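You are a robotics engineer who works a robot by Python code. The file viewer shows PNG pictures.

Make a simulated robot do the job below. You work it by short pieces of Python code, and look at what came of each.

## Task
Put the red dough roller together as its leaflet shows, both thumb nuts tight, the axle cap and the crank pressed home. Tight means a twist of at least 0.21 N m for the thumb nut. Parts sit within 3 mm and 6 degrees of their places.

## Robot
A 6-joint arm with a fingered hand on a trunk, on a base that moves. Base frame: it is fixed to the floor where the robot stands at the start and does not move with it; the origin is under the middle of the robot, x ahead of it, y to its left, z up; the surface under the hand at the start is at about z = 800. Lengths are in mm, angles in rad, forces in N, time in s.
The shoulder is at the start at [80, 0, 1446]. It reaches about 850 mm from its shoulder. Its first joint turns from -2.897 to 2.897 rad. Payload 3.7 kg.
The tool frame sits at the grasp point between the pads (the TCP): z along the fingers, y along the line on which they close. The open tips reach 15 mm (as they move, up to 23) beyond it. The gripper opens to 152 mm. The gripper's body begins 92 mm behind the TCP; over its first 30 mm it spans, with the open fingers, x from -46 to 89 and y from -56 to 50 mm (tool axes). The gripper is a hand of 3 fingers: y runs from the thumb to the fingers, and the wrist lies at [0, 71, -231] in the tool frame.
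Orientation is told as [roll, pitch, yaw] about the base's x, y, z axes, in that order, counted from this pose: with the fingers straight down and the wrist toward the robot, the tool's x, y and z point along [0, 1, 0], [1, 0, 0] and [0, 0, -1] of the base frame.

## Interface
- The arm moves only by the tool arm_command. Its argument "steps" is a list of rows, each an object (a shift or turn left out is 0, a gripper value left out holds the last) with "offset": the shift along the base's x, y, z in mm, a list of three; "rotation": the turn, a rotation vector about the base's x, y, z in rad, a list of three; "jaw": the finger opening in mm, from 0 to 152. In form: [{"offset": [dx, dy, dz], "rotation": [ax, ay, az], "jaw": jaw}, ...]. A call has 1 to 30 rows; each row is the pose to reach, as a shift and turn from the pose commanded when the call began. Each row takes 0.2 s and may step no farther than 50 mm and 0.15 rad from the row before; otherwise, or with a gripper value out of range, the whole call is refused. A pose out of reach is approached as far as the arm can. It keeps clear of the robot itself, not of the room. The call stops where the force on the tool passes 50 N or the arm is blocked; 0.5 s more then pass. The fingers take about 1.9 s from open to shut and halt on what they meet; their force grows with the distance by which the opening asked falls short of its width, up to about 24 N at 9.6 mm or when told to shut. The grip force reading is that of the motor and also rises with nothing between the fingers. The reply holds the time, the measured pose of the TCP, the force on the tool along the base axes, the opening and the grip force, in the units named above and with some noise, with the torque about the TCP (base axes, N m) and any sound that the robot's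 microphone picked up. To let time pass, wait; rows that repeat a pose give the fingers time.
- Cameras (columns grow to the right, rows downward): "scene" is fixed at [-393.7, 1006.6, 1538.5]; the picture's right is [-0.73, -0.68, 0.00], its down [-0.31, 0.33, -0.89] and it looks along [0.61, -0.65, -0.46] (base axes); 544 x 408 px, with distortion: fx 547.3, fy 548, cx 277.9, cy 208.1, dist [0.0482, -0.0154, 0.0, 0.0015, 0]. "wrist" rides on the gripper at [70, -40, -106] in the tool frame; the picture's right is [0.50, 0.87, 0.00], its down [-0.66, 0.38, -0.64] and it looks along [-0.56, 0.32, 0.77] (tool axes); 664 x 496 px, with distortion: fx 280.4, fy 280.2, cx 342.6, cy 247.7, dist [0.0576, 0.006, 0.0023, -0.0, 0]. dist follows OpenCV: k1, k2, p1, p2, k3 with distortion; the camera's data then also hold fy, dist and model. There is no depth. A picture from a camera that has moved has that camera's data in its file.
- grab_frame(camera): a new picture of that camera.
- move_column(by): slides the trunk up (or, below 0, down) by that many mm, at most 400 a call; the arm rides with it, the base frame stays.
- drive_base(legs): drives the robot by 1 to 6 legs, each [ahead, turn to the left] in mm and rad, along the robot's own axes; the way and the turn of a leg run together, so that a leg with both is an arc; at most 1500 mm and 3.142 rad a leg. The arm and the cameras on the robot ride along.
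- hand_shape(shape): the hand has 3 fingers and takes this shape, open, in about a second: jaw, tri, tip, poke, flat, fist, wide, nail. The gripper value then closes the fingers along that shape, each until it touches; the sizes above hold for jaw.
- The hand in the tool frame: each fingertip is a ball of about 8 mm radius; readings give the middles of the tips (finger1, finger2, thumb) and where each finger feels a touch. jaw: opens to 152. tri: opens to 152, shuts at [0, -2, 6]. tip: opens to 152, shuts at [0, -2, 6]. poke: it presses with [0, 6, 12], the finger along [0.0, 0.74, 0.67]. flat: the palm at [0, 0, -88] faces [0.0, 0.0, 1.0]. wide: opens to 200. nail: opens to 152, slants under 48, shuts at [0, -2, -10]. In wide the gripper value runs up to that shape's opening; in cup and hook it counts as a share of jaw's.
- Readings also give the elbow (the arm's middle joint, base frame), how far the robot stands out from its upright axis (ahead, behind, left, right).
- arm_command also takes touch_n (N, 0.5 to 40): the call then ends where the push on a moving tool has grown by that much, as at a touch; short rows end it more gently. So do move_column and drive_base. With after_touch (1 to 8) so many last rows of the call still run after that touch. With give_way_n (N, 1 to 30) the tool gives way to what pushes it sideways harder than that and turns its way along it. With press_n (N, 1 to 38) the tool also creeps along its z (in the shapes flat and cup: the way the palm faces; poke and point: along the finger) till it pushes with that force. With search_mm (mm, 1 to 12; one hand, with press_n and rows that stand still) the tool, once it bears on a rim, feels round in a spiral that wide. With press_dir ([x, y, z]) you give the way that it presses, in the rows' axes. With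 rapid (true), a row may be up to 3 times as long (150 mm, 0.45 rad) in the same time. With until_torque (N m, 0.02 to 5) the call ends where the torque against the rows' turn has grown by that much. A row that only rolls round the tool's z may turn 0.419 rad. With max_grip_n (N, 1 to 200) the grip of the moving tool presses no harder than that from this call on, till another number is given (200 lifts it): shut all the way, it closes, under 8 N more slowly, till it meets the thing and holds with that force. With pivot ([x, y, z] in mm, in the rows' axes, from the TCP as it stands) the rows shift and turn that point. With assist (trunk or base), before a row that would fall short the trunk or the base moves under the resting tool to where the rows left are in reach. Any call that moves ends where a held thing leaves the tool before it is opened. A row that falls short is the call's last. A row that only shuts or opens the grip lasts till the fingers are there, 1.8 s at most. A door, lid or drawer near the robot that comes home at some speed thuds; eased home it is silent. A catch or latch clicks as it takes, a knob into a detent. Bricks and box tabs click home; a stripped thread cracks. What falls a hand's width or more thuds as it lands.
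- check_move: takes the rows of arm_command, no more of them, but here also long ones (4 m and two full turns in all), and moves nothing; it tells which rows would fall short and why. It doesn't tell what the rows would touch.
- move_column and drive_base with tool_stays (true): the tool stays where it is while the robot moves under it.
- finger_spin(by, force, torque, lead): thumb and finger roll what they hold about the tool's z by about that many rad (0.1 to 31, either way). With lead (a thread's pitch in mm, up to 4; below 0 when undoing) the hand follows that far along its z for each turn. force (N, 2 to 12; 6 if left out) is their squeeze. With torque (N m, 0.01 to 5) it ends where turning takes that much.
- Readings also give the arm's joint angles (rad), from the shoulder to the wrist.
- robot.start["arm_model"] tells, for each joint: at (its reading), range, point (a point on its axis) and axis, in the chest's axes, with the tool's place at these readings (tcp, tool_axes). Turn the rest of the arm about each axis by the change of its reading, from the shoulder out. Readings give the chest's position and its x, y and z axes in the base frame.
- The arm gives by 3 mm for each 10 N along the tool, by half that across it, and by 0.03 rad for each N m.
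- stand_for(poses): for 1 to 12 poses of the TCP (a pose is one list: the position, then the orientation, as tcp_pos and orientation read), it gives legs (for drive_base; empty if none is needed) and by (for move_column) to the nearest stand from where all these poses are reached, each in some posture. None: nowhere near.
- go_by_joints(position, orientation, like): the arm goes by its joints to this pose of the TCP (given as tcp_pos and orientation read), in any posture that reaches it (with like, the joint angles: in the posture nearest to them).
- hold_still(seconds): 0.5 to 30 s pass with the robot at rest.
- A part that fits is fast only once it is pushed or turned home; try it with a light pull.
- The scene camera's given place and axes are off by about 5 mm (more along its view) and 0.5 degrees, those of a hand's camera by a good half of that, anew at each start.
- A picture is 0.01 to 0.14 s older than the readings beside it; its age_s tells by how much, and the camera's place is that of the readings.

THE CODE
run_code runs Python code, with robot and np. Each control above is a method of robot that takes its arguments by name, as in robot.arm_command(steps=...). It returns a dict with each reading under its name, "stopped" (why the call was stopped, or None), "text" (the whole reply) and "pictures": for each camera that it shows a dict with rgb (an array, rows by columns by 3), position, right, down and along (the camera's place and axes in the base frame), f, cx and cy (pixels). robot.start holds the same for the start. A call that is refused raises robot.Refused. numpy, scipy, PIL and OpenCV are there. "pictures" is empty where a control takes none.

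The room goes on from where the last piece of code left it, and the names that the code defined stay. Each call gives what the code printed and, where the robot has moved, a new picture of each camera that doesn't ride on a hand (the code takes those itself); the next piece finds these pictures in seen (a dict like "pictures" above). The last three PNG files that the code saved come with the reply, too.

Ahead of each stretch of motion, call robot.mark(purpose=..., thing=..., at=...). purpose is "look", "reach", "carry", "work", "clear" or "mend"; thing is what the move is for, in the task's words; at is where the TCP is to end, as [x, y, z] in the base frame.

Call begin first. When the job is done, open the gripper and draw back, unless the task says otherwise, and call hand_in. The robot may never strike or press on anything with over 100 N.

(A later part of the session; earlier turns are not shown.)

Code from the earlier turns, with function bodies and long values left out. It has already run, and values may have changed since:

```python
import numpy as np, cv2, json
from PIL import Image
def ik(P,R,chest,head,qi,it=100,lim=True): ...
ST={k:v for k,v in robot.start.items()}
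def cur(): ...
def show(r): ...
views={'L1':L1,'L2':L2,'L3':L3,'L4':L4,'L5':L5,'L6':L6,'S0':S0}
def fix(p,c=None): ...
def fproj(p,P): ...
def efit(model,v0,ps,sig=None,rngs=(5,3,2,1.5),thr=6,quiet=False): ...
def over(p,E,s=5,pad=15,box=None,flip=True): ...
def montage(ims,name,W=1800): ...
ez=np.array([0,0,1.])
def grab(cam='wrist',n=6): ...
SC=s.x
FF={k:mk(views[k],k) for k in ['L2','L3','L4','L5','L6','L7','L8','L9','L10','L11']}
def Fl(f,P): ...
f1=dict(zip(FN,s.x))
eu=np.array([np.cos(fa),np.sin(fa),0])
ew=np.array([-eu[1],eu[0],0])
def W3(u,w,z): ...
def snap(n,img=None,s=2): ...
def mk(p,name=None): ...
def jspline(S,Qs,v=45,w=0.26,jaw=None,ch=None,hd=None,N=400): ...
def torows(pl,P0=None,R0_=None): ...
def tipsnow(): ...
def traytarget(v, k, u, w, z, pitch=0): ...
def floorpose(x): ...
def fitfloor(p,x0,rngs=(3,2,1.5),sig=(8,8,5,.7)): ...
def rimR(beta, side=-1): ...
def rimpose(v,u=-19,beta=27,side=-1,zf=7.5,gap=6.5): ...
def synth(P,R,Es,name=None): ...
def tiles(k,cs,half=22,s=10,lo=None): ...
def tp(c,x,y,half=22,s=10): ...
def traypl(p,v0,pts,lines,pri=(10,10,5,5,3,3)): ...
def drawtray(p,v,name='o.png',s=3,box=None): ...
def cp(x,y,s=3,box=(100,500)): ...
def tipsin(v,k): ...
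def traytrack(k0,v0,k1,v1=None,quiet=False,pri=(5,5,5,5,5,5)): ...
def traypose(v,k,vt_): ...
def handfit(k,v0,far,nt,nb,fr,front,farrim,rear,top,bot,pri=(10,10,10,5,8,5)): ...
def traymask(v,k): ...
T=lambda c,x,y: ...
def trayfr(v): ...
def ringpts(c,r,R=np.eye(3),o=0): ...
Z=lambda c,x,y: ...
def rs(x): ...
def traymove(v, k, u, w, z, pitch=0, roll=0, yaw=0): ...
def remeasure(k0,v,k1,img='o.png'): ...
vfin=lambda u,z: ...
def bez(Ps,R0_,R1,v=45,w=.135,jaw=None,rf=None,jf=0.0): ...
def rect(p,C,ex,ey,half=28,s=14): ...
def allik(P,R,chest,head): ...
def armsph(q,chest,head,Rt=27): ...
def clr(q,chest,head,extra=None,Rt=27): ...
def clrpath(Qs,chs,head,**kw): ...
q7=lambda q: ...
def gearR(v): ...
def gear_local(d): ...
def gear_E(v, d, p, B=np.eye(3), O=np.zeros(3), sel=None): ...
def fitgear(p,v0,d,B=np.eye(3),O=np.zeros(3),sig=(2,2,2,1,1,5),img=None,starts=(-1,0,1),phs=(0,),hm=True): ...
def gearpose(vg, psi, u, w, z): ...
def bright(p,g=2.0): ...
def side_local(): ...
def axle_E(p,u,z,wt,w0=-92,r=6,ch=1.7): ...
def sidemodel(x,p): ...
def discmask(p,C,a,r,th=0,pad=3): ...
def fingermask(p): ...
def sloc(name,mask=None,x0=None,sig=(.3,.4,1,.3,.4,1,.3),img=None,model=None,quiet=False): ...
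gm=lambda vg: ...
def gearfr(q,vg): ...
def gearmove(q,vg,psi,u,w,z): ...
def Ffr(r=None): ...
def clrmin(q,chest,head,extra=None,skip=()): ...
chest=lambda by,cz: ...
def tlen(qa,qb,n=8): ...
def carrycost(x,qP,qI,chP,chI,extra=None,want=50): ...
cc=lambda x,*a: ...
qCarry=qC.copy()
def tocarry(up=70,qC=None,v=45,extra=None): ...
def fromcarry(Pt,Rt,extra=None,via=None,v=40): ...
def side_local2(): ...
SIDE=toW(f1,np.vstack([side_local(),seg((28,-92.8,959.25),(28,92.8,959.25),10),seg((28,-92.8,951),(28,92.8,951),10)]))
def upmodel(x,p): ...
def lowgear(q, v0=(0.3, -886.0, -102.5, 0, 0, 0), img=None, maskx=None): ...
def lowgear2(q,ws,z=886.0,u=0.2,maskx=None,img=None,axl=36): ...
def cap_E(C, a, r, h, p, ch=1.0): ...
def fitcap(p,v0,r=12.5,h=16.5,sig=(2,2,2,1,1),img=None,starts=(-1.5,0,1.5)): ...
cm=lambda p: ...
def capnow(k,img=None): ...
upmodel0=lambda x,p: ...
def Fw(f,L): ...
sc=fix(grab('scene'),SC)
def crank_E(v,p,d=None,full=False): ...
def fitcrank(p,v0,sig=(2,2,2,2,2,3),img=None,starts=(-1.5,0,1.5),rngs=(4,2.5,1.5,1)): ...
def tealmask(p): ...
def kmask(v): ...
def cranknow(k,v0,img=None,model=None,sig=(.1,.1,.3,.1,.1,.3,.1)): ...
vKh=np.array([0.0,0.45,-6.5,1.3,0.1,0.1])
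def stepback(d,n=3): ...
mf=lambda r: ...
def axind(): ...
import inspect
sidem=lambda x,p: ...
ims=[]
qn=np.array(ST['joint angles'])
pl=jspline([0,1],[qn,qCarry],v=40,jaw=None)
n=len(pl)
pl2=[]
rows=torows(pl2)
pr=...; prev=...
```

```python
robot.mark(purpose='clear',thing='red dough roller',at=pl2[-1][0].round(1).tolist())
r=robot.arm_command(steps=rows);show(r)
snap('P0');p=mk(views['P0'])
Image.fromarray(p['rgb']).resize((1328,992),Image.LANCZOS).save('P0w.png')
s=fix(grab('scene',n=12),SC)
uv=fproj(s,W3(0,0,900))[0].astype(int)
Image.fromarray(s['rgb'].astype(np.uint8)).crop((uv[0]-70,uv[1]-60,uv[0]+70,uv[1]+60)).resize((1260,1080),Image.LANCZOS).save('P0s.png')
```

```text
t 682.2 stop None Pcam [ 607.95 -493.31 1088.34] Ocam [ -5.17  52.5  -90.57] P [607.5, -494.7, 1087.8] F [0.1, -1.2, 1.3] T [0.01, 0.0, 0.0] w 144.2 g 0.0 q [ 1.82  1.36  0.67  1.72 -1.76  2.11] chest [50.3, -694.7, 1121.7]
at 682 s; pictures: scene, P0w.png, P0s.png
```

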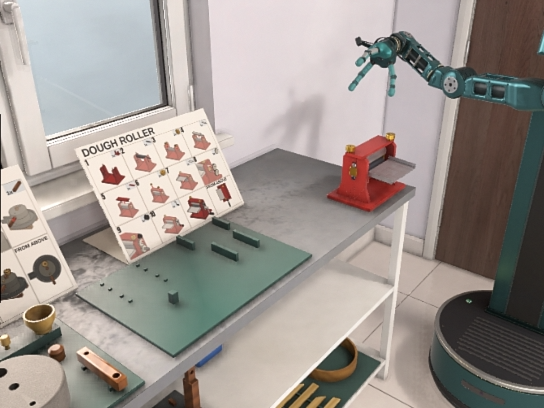

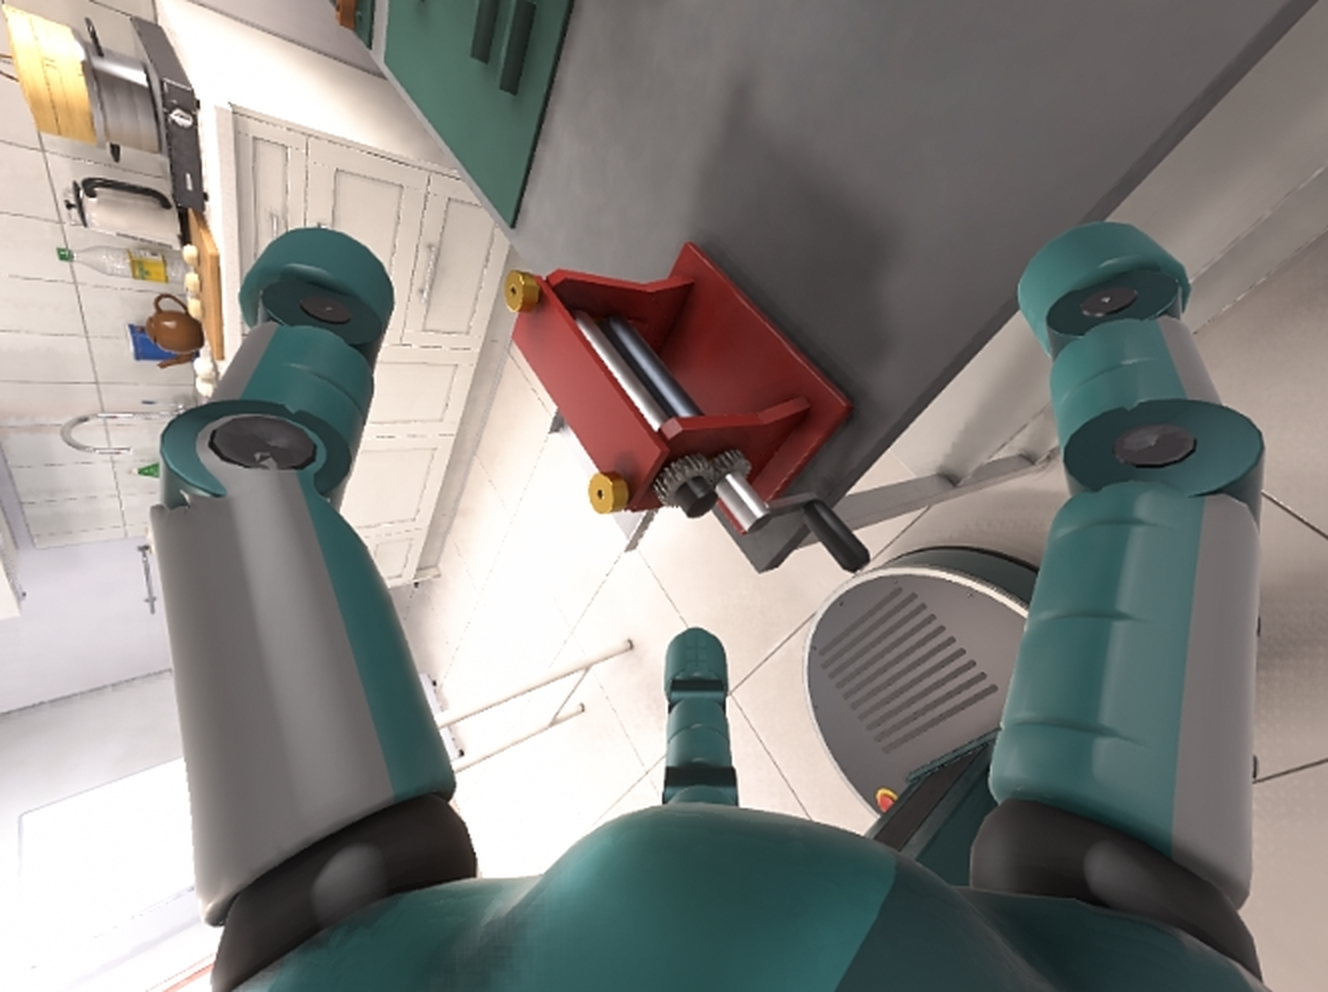

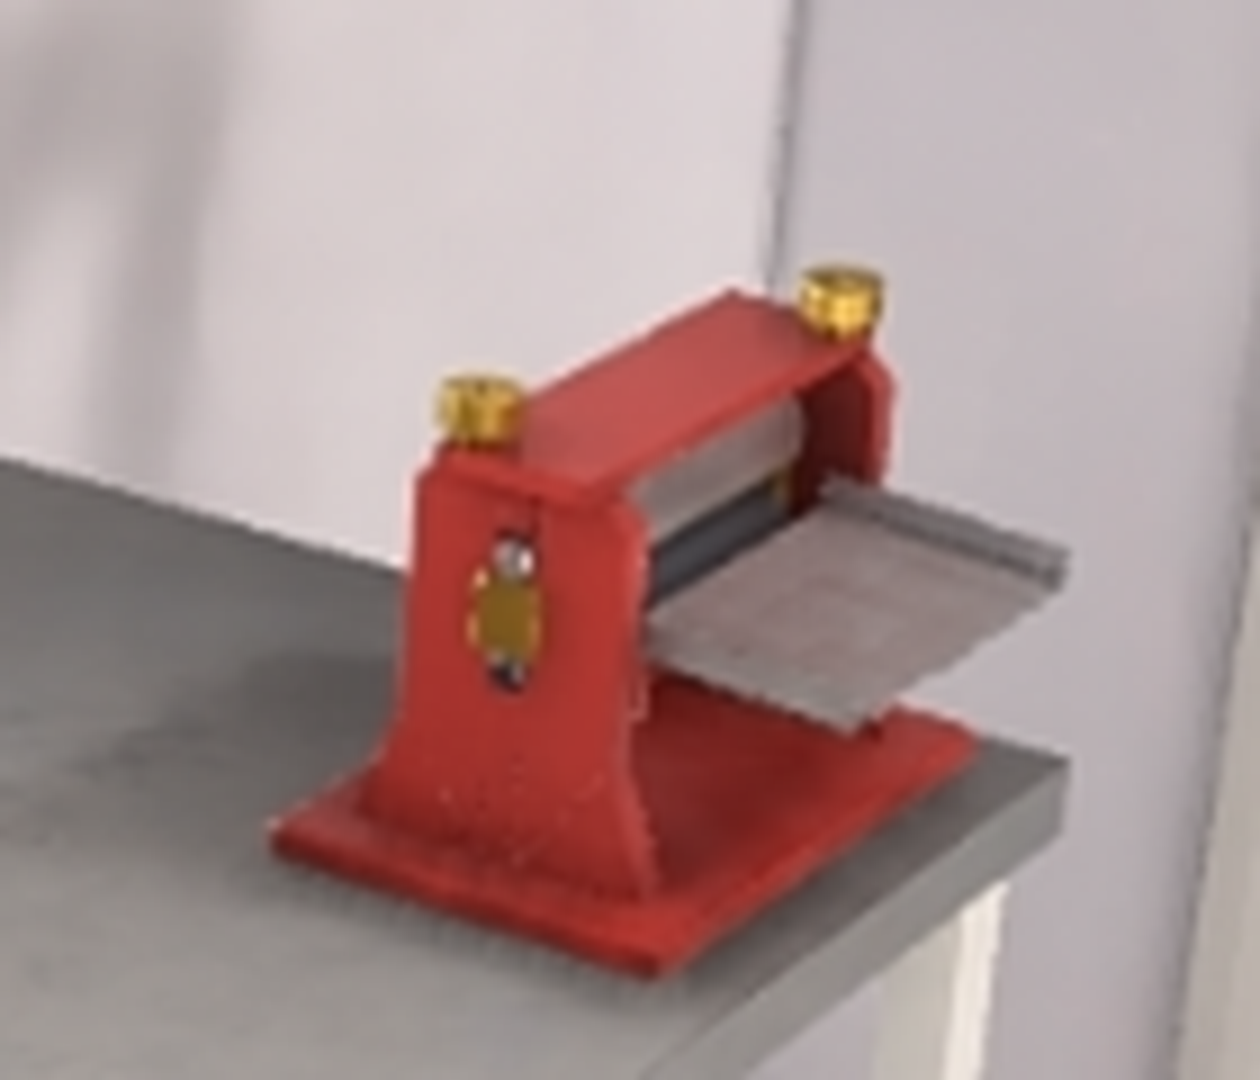

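```python
r=robot.hold_still(seconds=2);show(r)
snap('P1');p=mk(views['P1'])
s=fix(grab('scene',n=12),SC)
uv=fproj(s,W3(0,0,900))[0].astype(int)
cr=lambda I:np.array(Image.fromarray(I.astype(np.uint8)).crop((uv[0]-60,uv[1]-50,uv[0]+60,uv[1]+50)).resize((840,700),Image.LANCZOS))
a,b=cr(sc['rgb']),cr(s['rgb'])
d=np.clip(np.abs(a.astype(int)-b.astype(int))*3,0,255).astype(np.uint8)
Image.fromarray(np.hstack([a,b,d])).save('P1cmp.png')
q=sloc('P1',None,sig=(.1,.1,.3,.1,.1,.3,.1),model=sidem);print('shift',q['position']-p['position'])
P,R=q['tool'];Rk=np.c_[eu,-ez,ew]
qq=dict(q,tool=(W3(0.2,-142.3,886),Rk))
E=np.vstack([SIDE,crank_E(np.zeros(6),qq),cap_E(W3(0.2,-120,924.9),ew,12.5,16.5,q)])
montage([over(q,E,s=7,box=(240,110,450,300))],'P1fit.png')
```

```text
t 684.2 stop None Pcam [ 607.88 -493.4  1088.4 ] Ocam [ -5.06  52.55 -90.52] P [607.6, -495.0, 1087.8] F [-0.2, -0.6, 0.3] T [0.03, -0.01, 0.02] w 151.4 g 0.1 q [ 1.82  1.36  0.67  1.72 -1.76  2.11] chest [50.3, -694.7, 1121.7]
   > mean force: [-0.05, -0.09, -0.18]
  0.215 shift [ 0.08 -1.9  -0.26] x [   0.2  886.  -138.5    0.2  924.9 -114.8    1.8] n 149 med 0.16
  0.215 shift [ 0.13 -1.9  -0.24] x [   0.2  886.  -138.5    0.2  924.9 -114.8    1.8] n 149 med 0.16
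  0.215 shift [ 0.07 -1.9  -0.26] x [   0.2  886.  -138.5    0.2  924.9 -114.8    1.8] n 149 med 0.16
shift [ 0.08 -1.9  -0.26]
at 684 s; pictures: scene, P1fit.png
```

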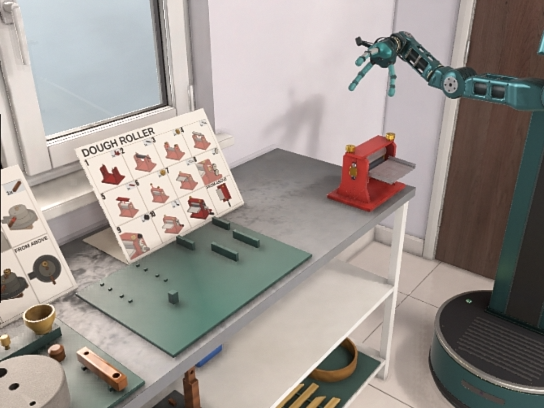

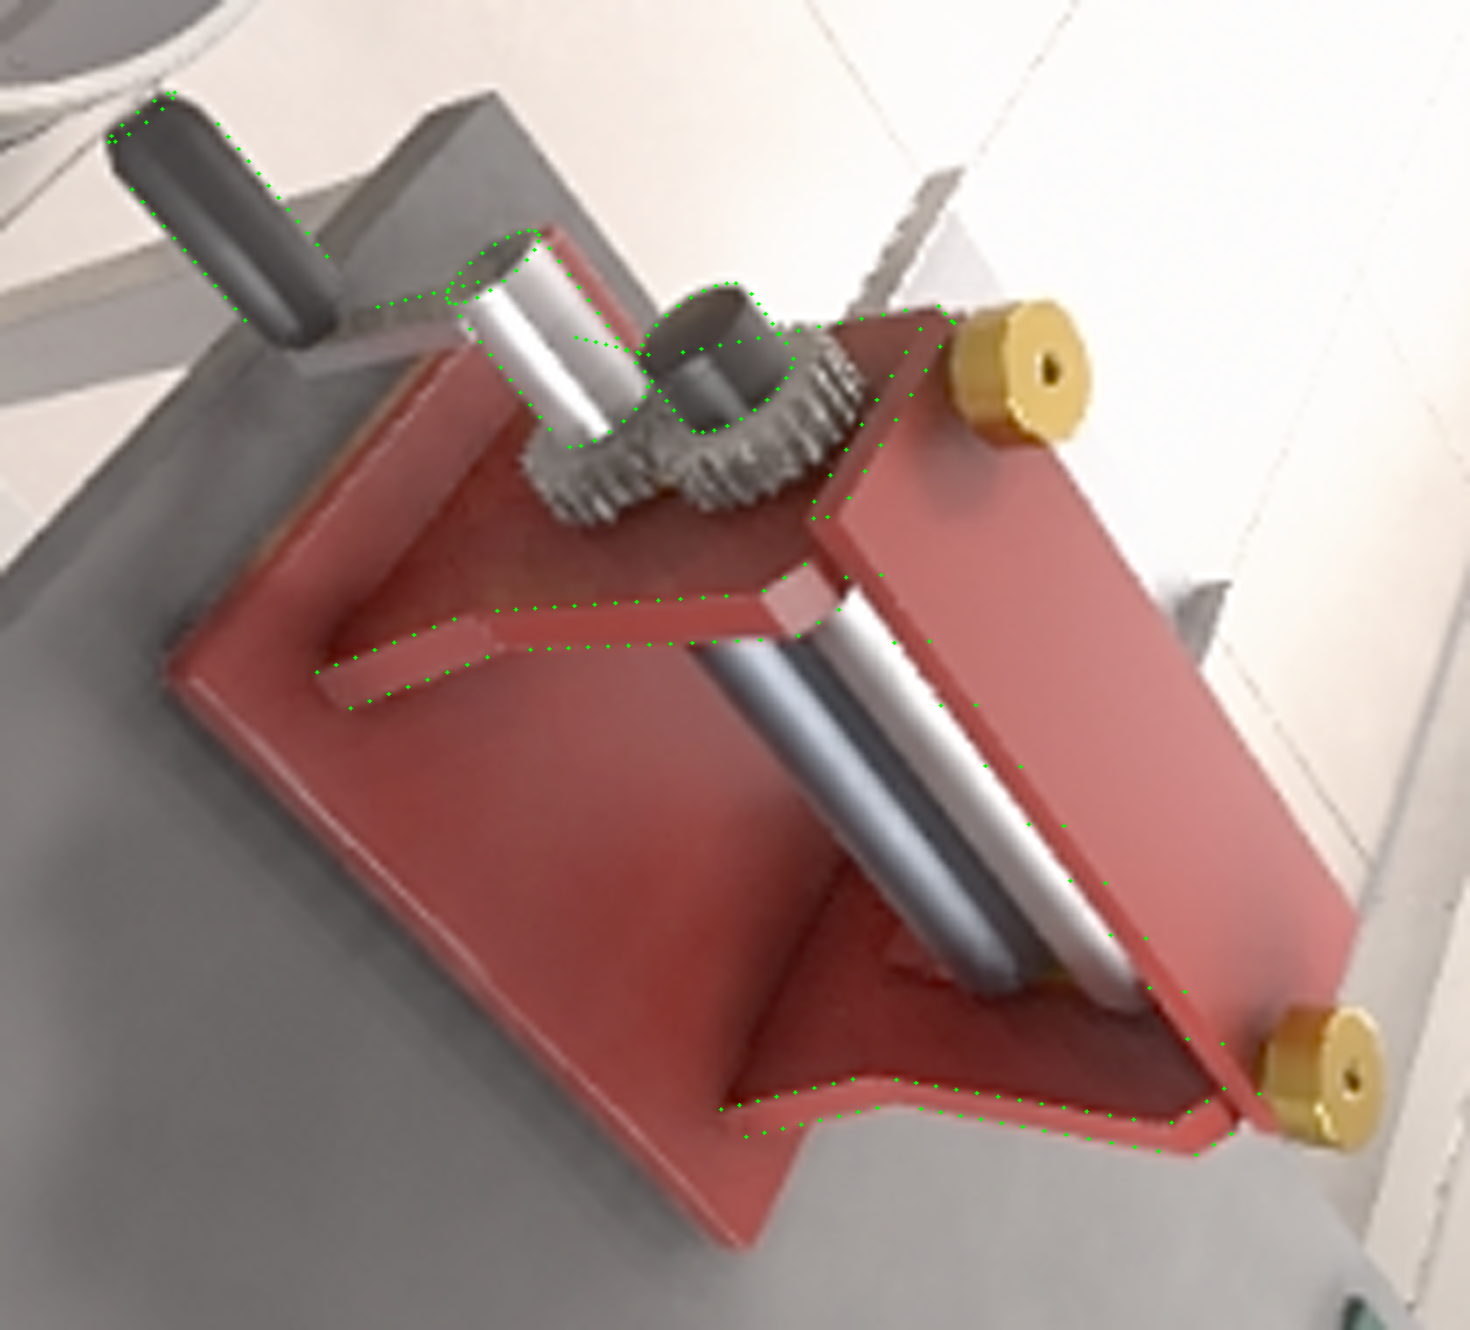

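View /workdir/runs/start0/P1cmp.png

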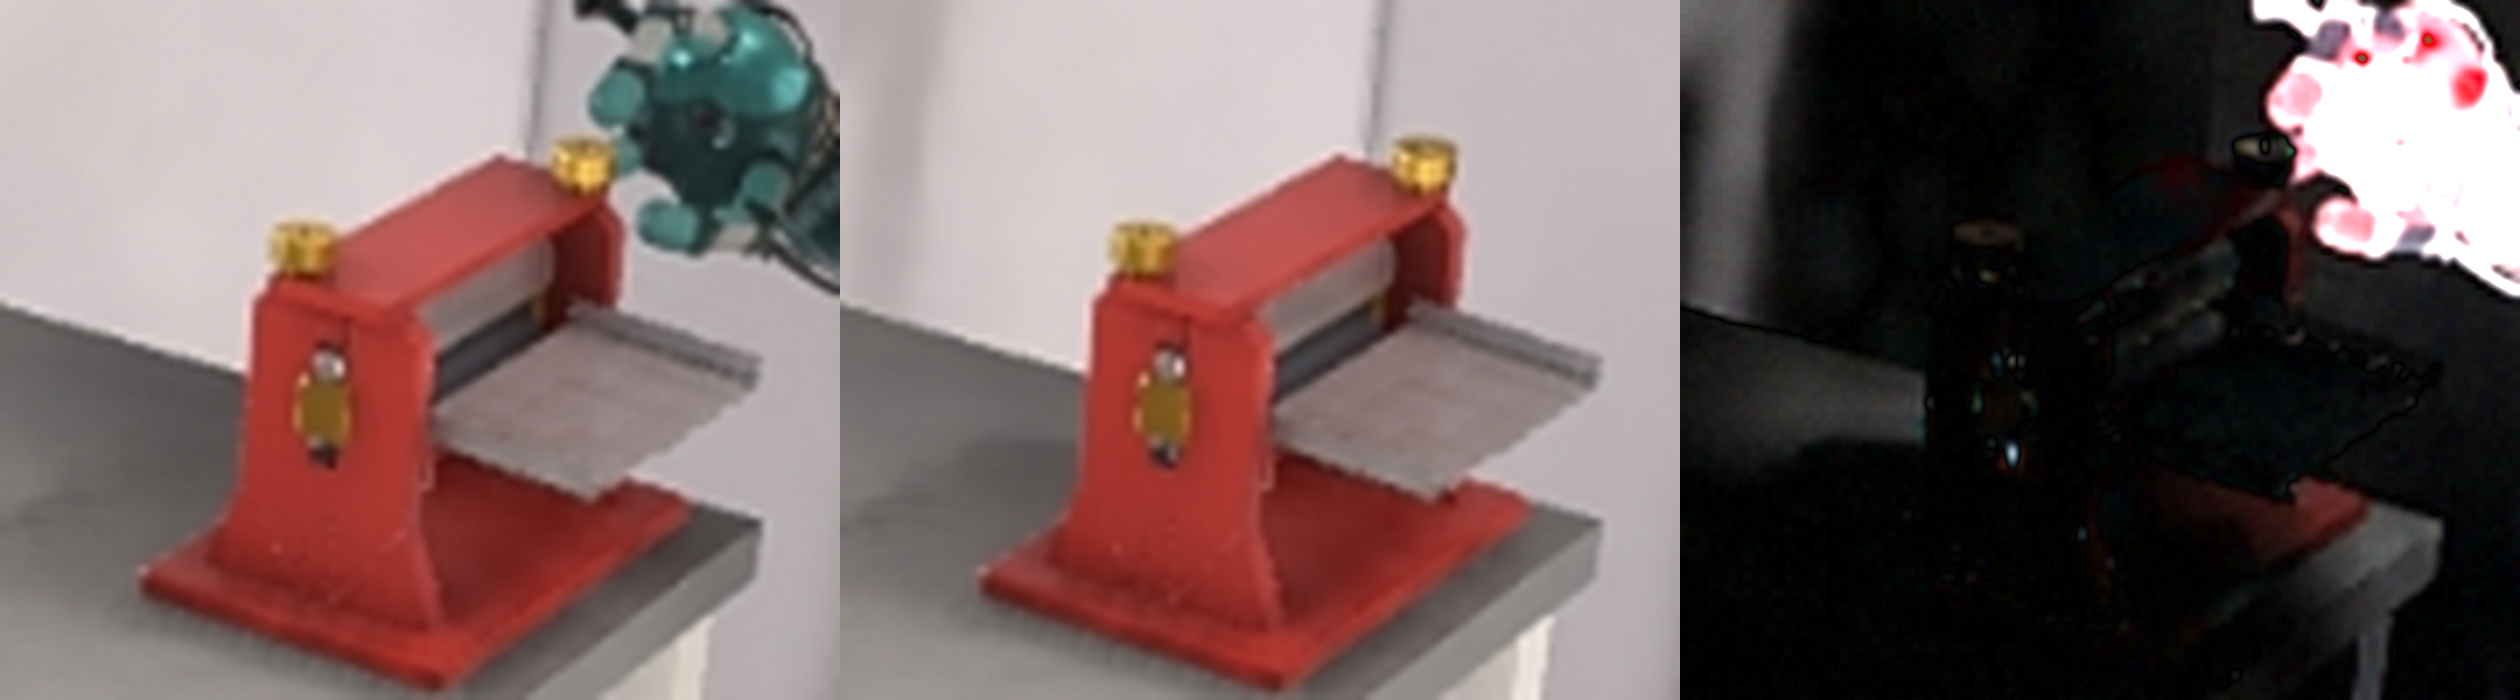

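```python
a=robot.start['pictures']['scene']['rgb'];b=s['rgb'].astype(np.uint8)
d=np.clip(np.abs(a.astype(int)-b.astype(int))*3,0,255).astype(np.uint8)
Image.fromarray(np.vstack([np.hstack([a,b]),np.hstack([d,d*0])])).resize((1632,1224),Image.LANCZOS).save('finalcmp.png')
```

```text
at 684 s; pictures: finalcmp.png
```

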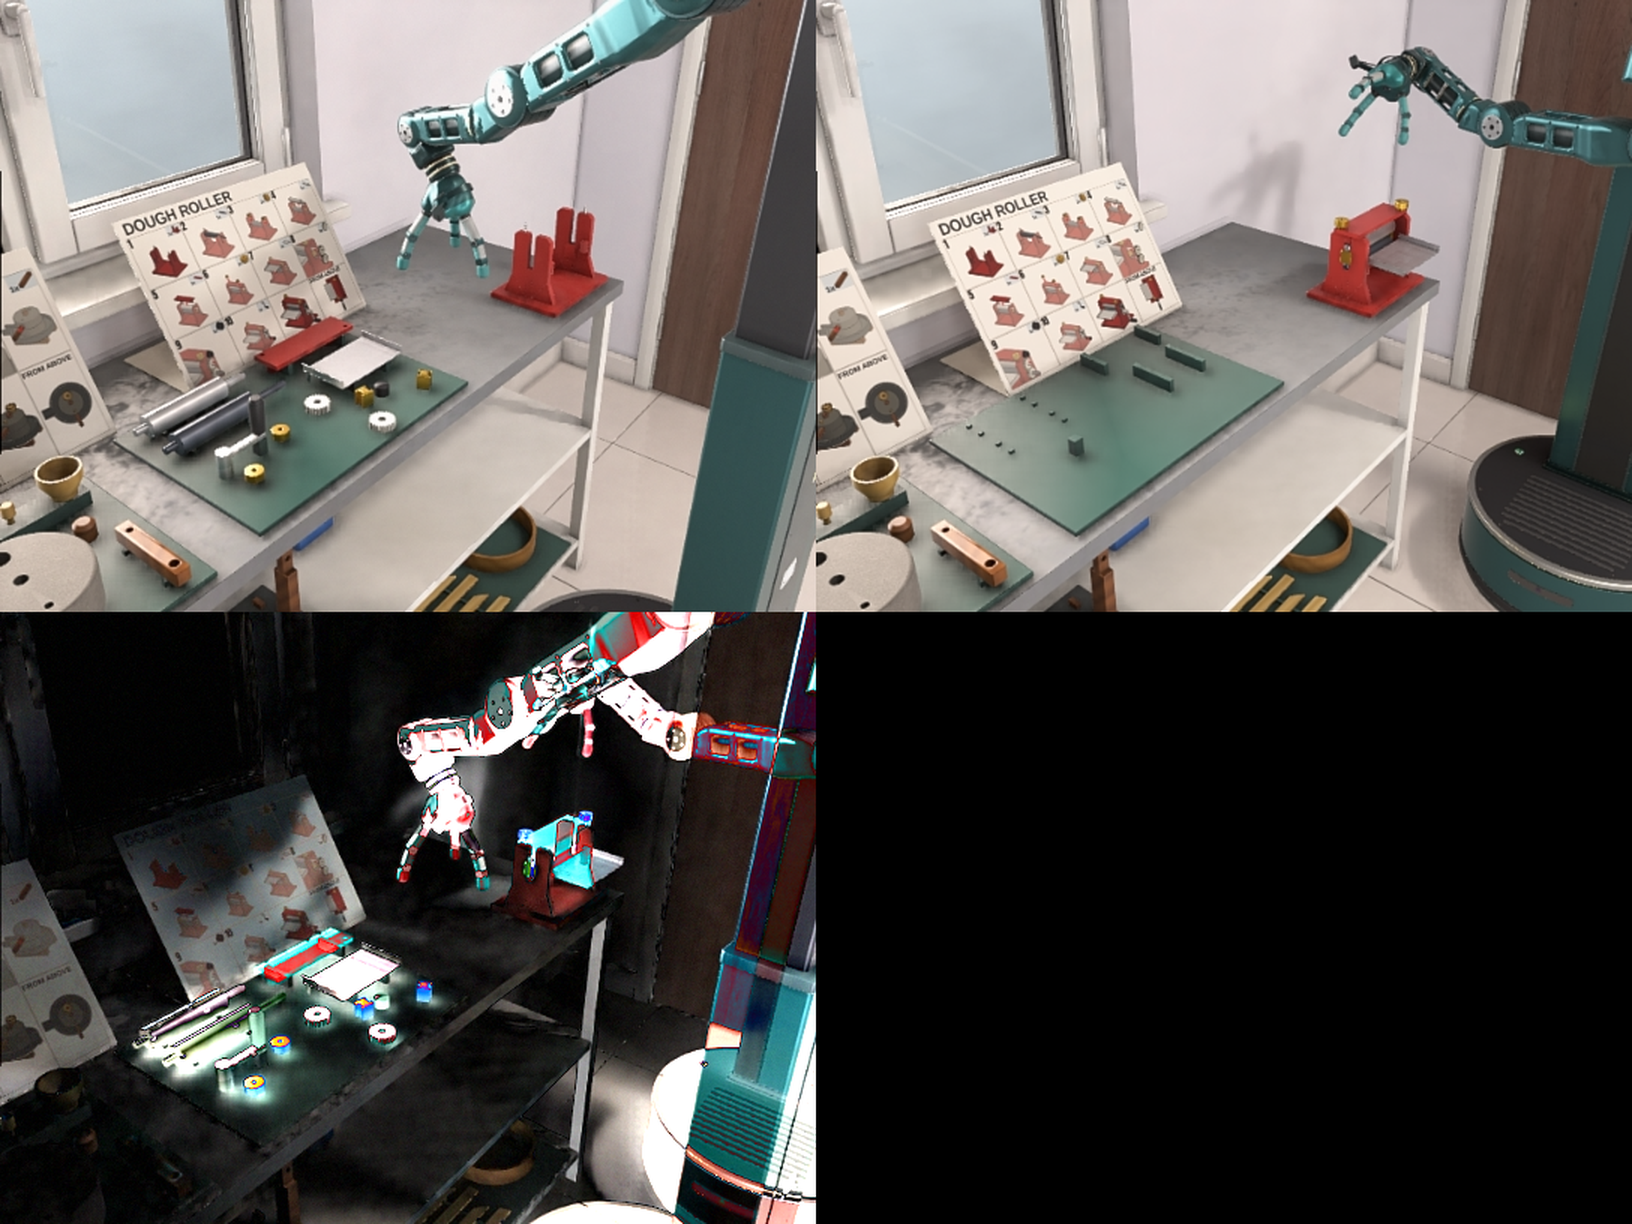

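Request:
hand_in()

```text
Handed in.
```

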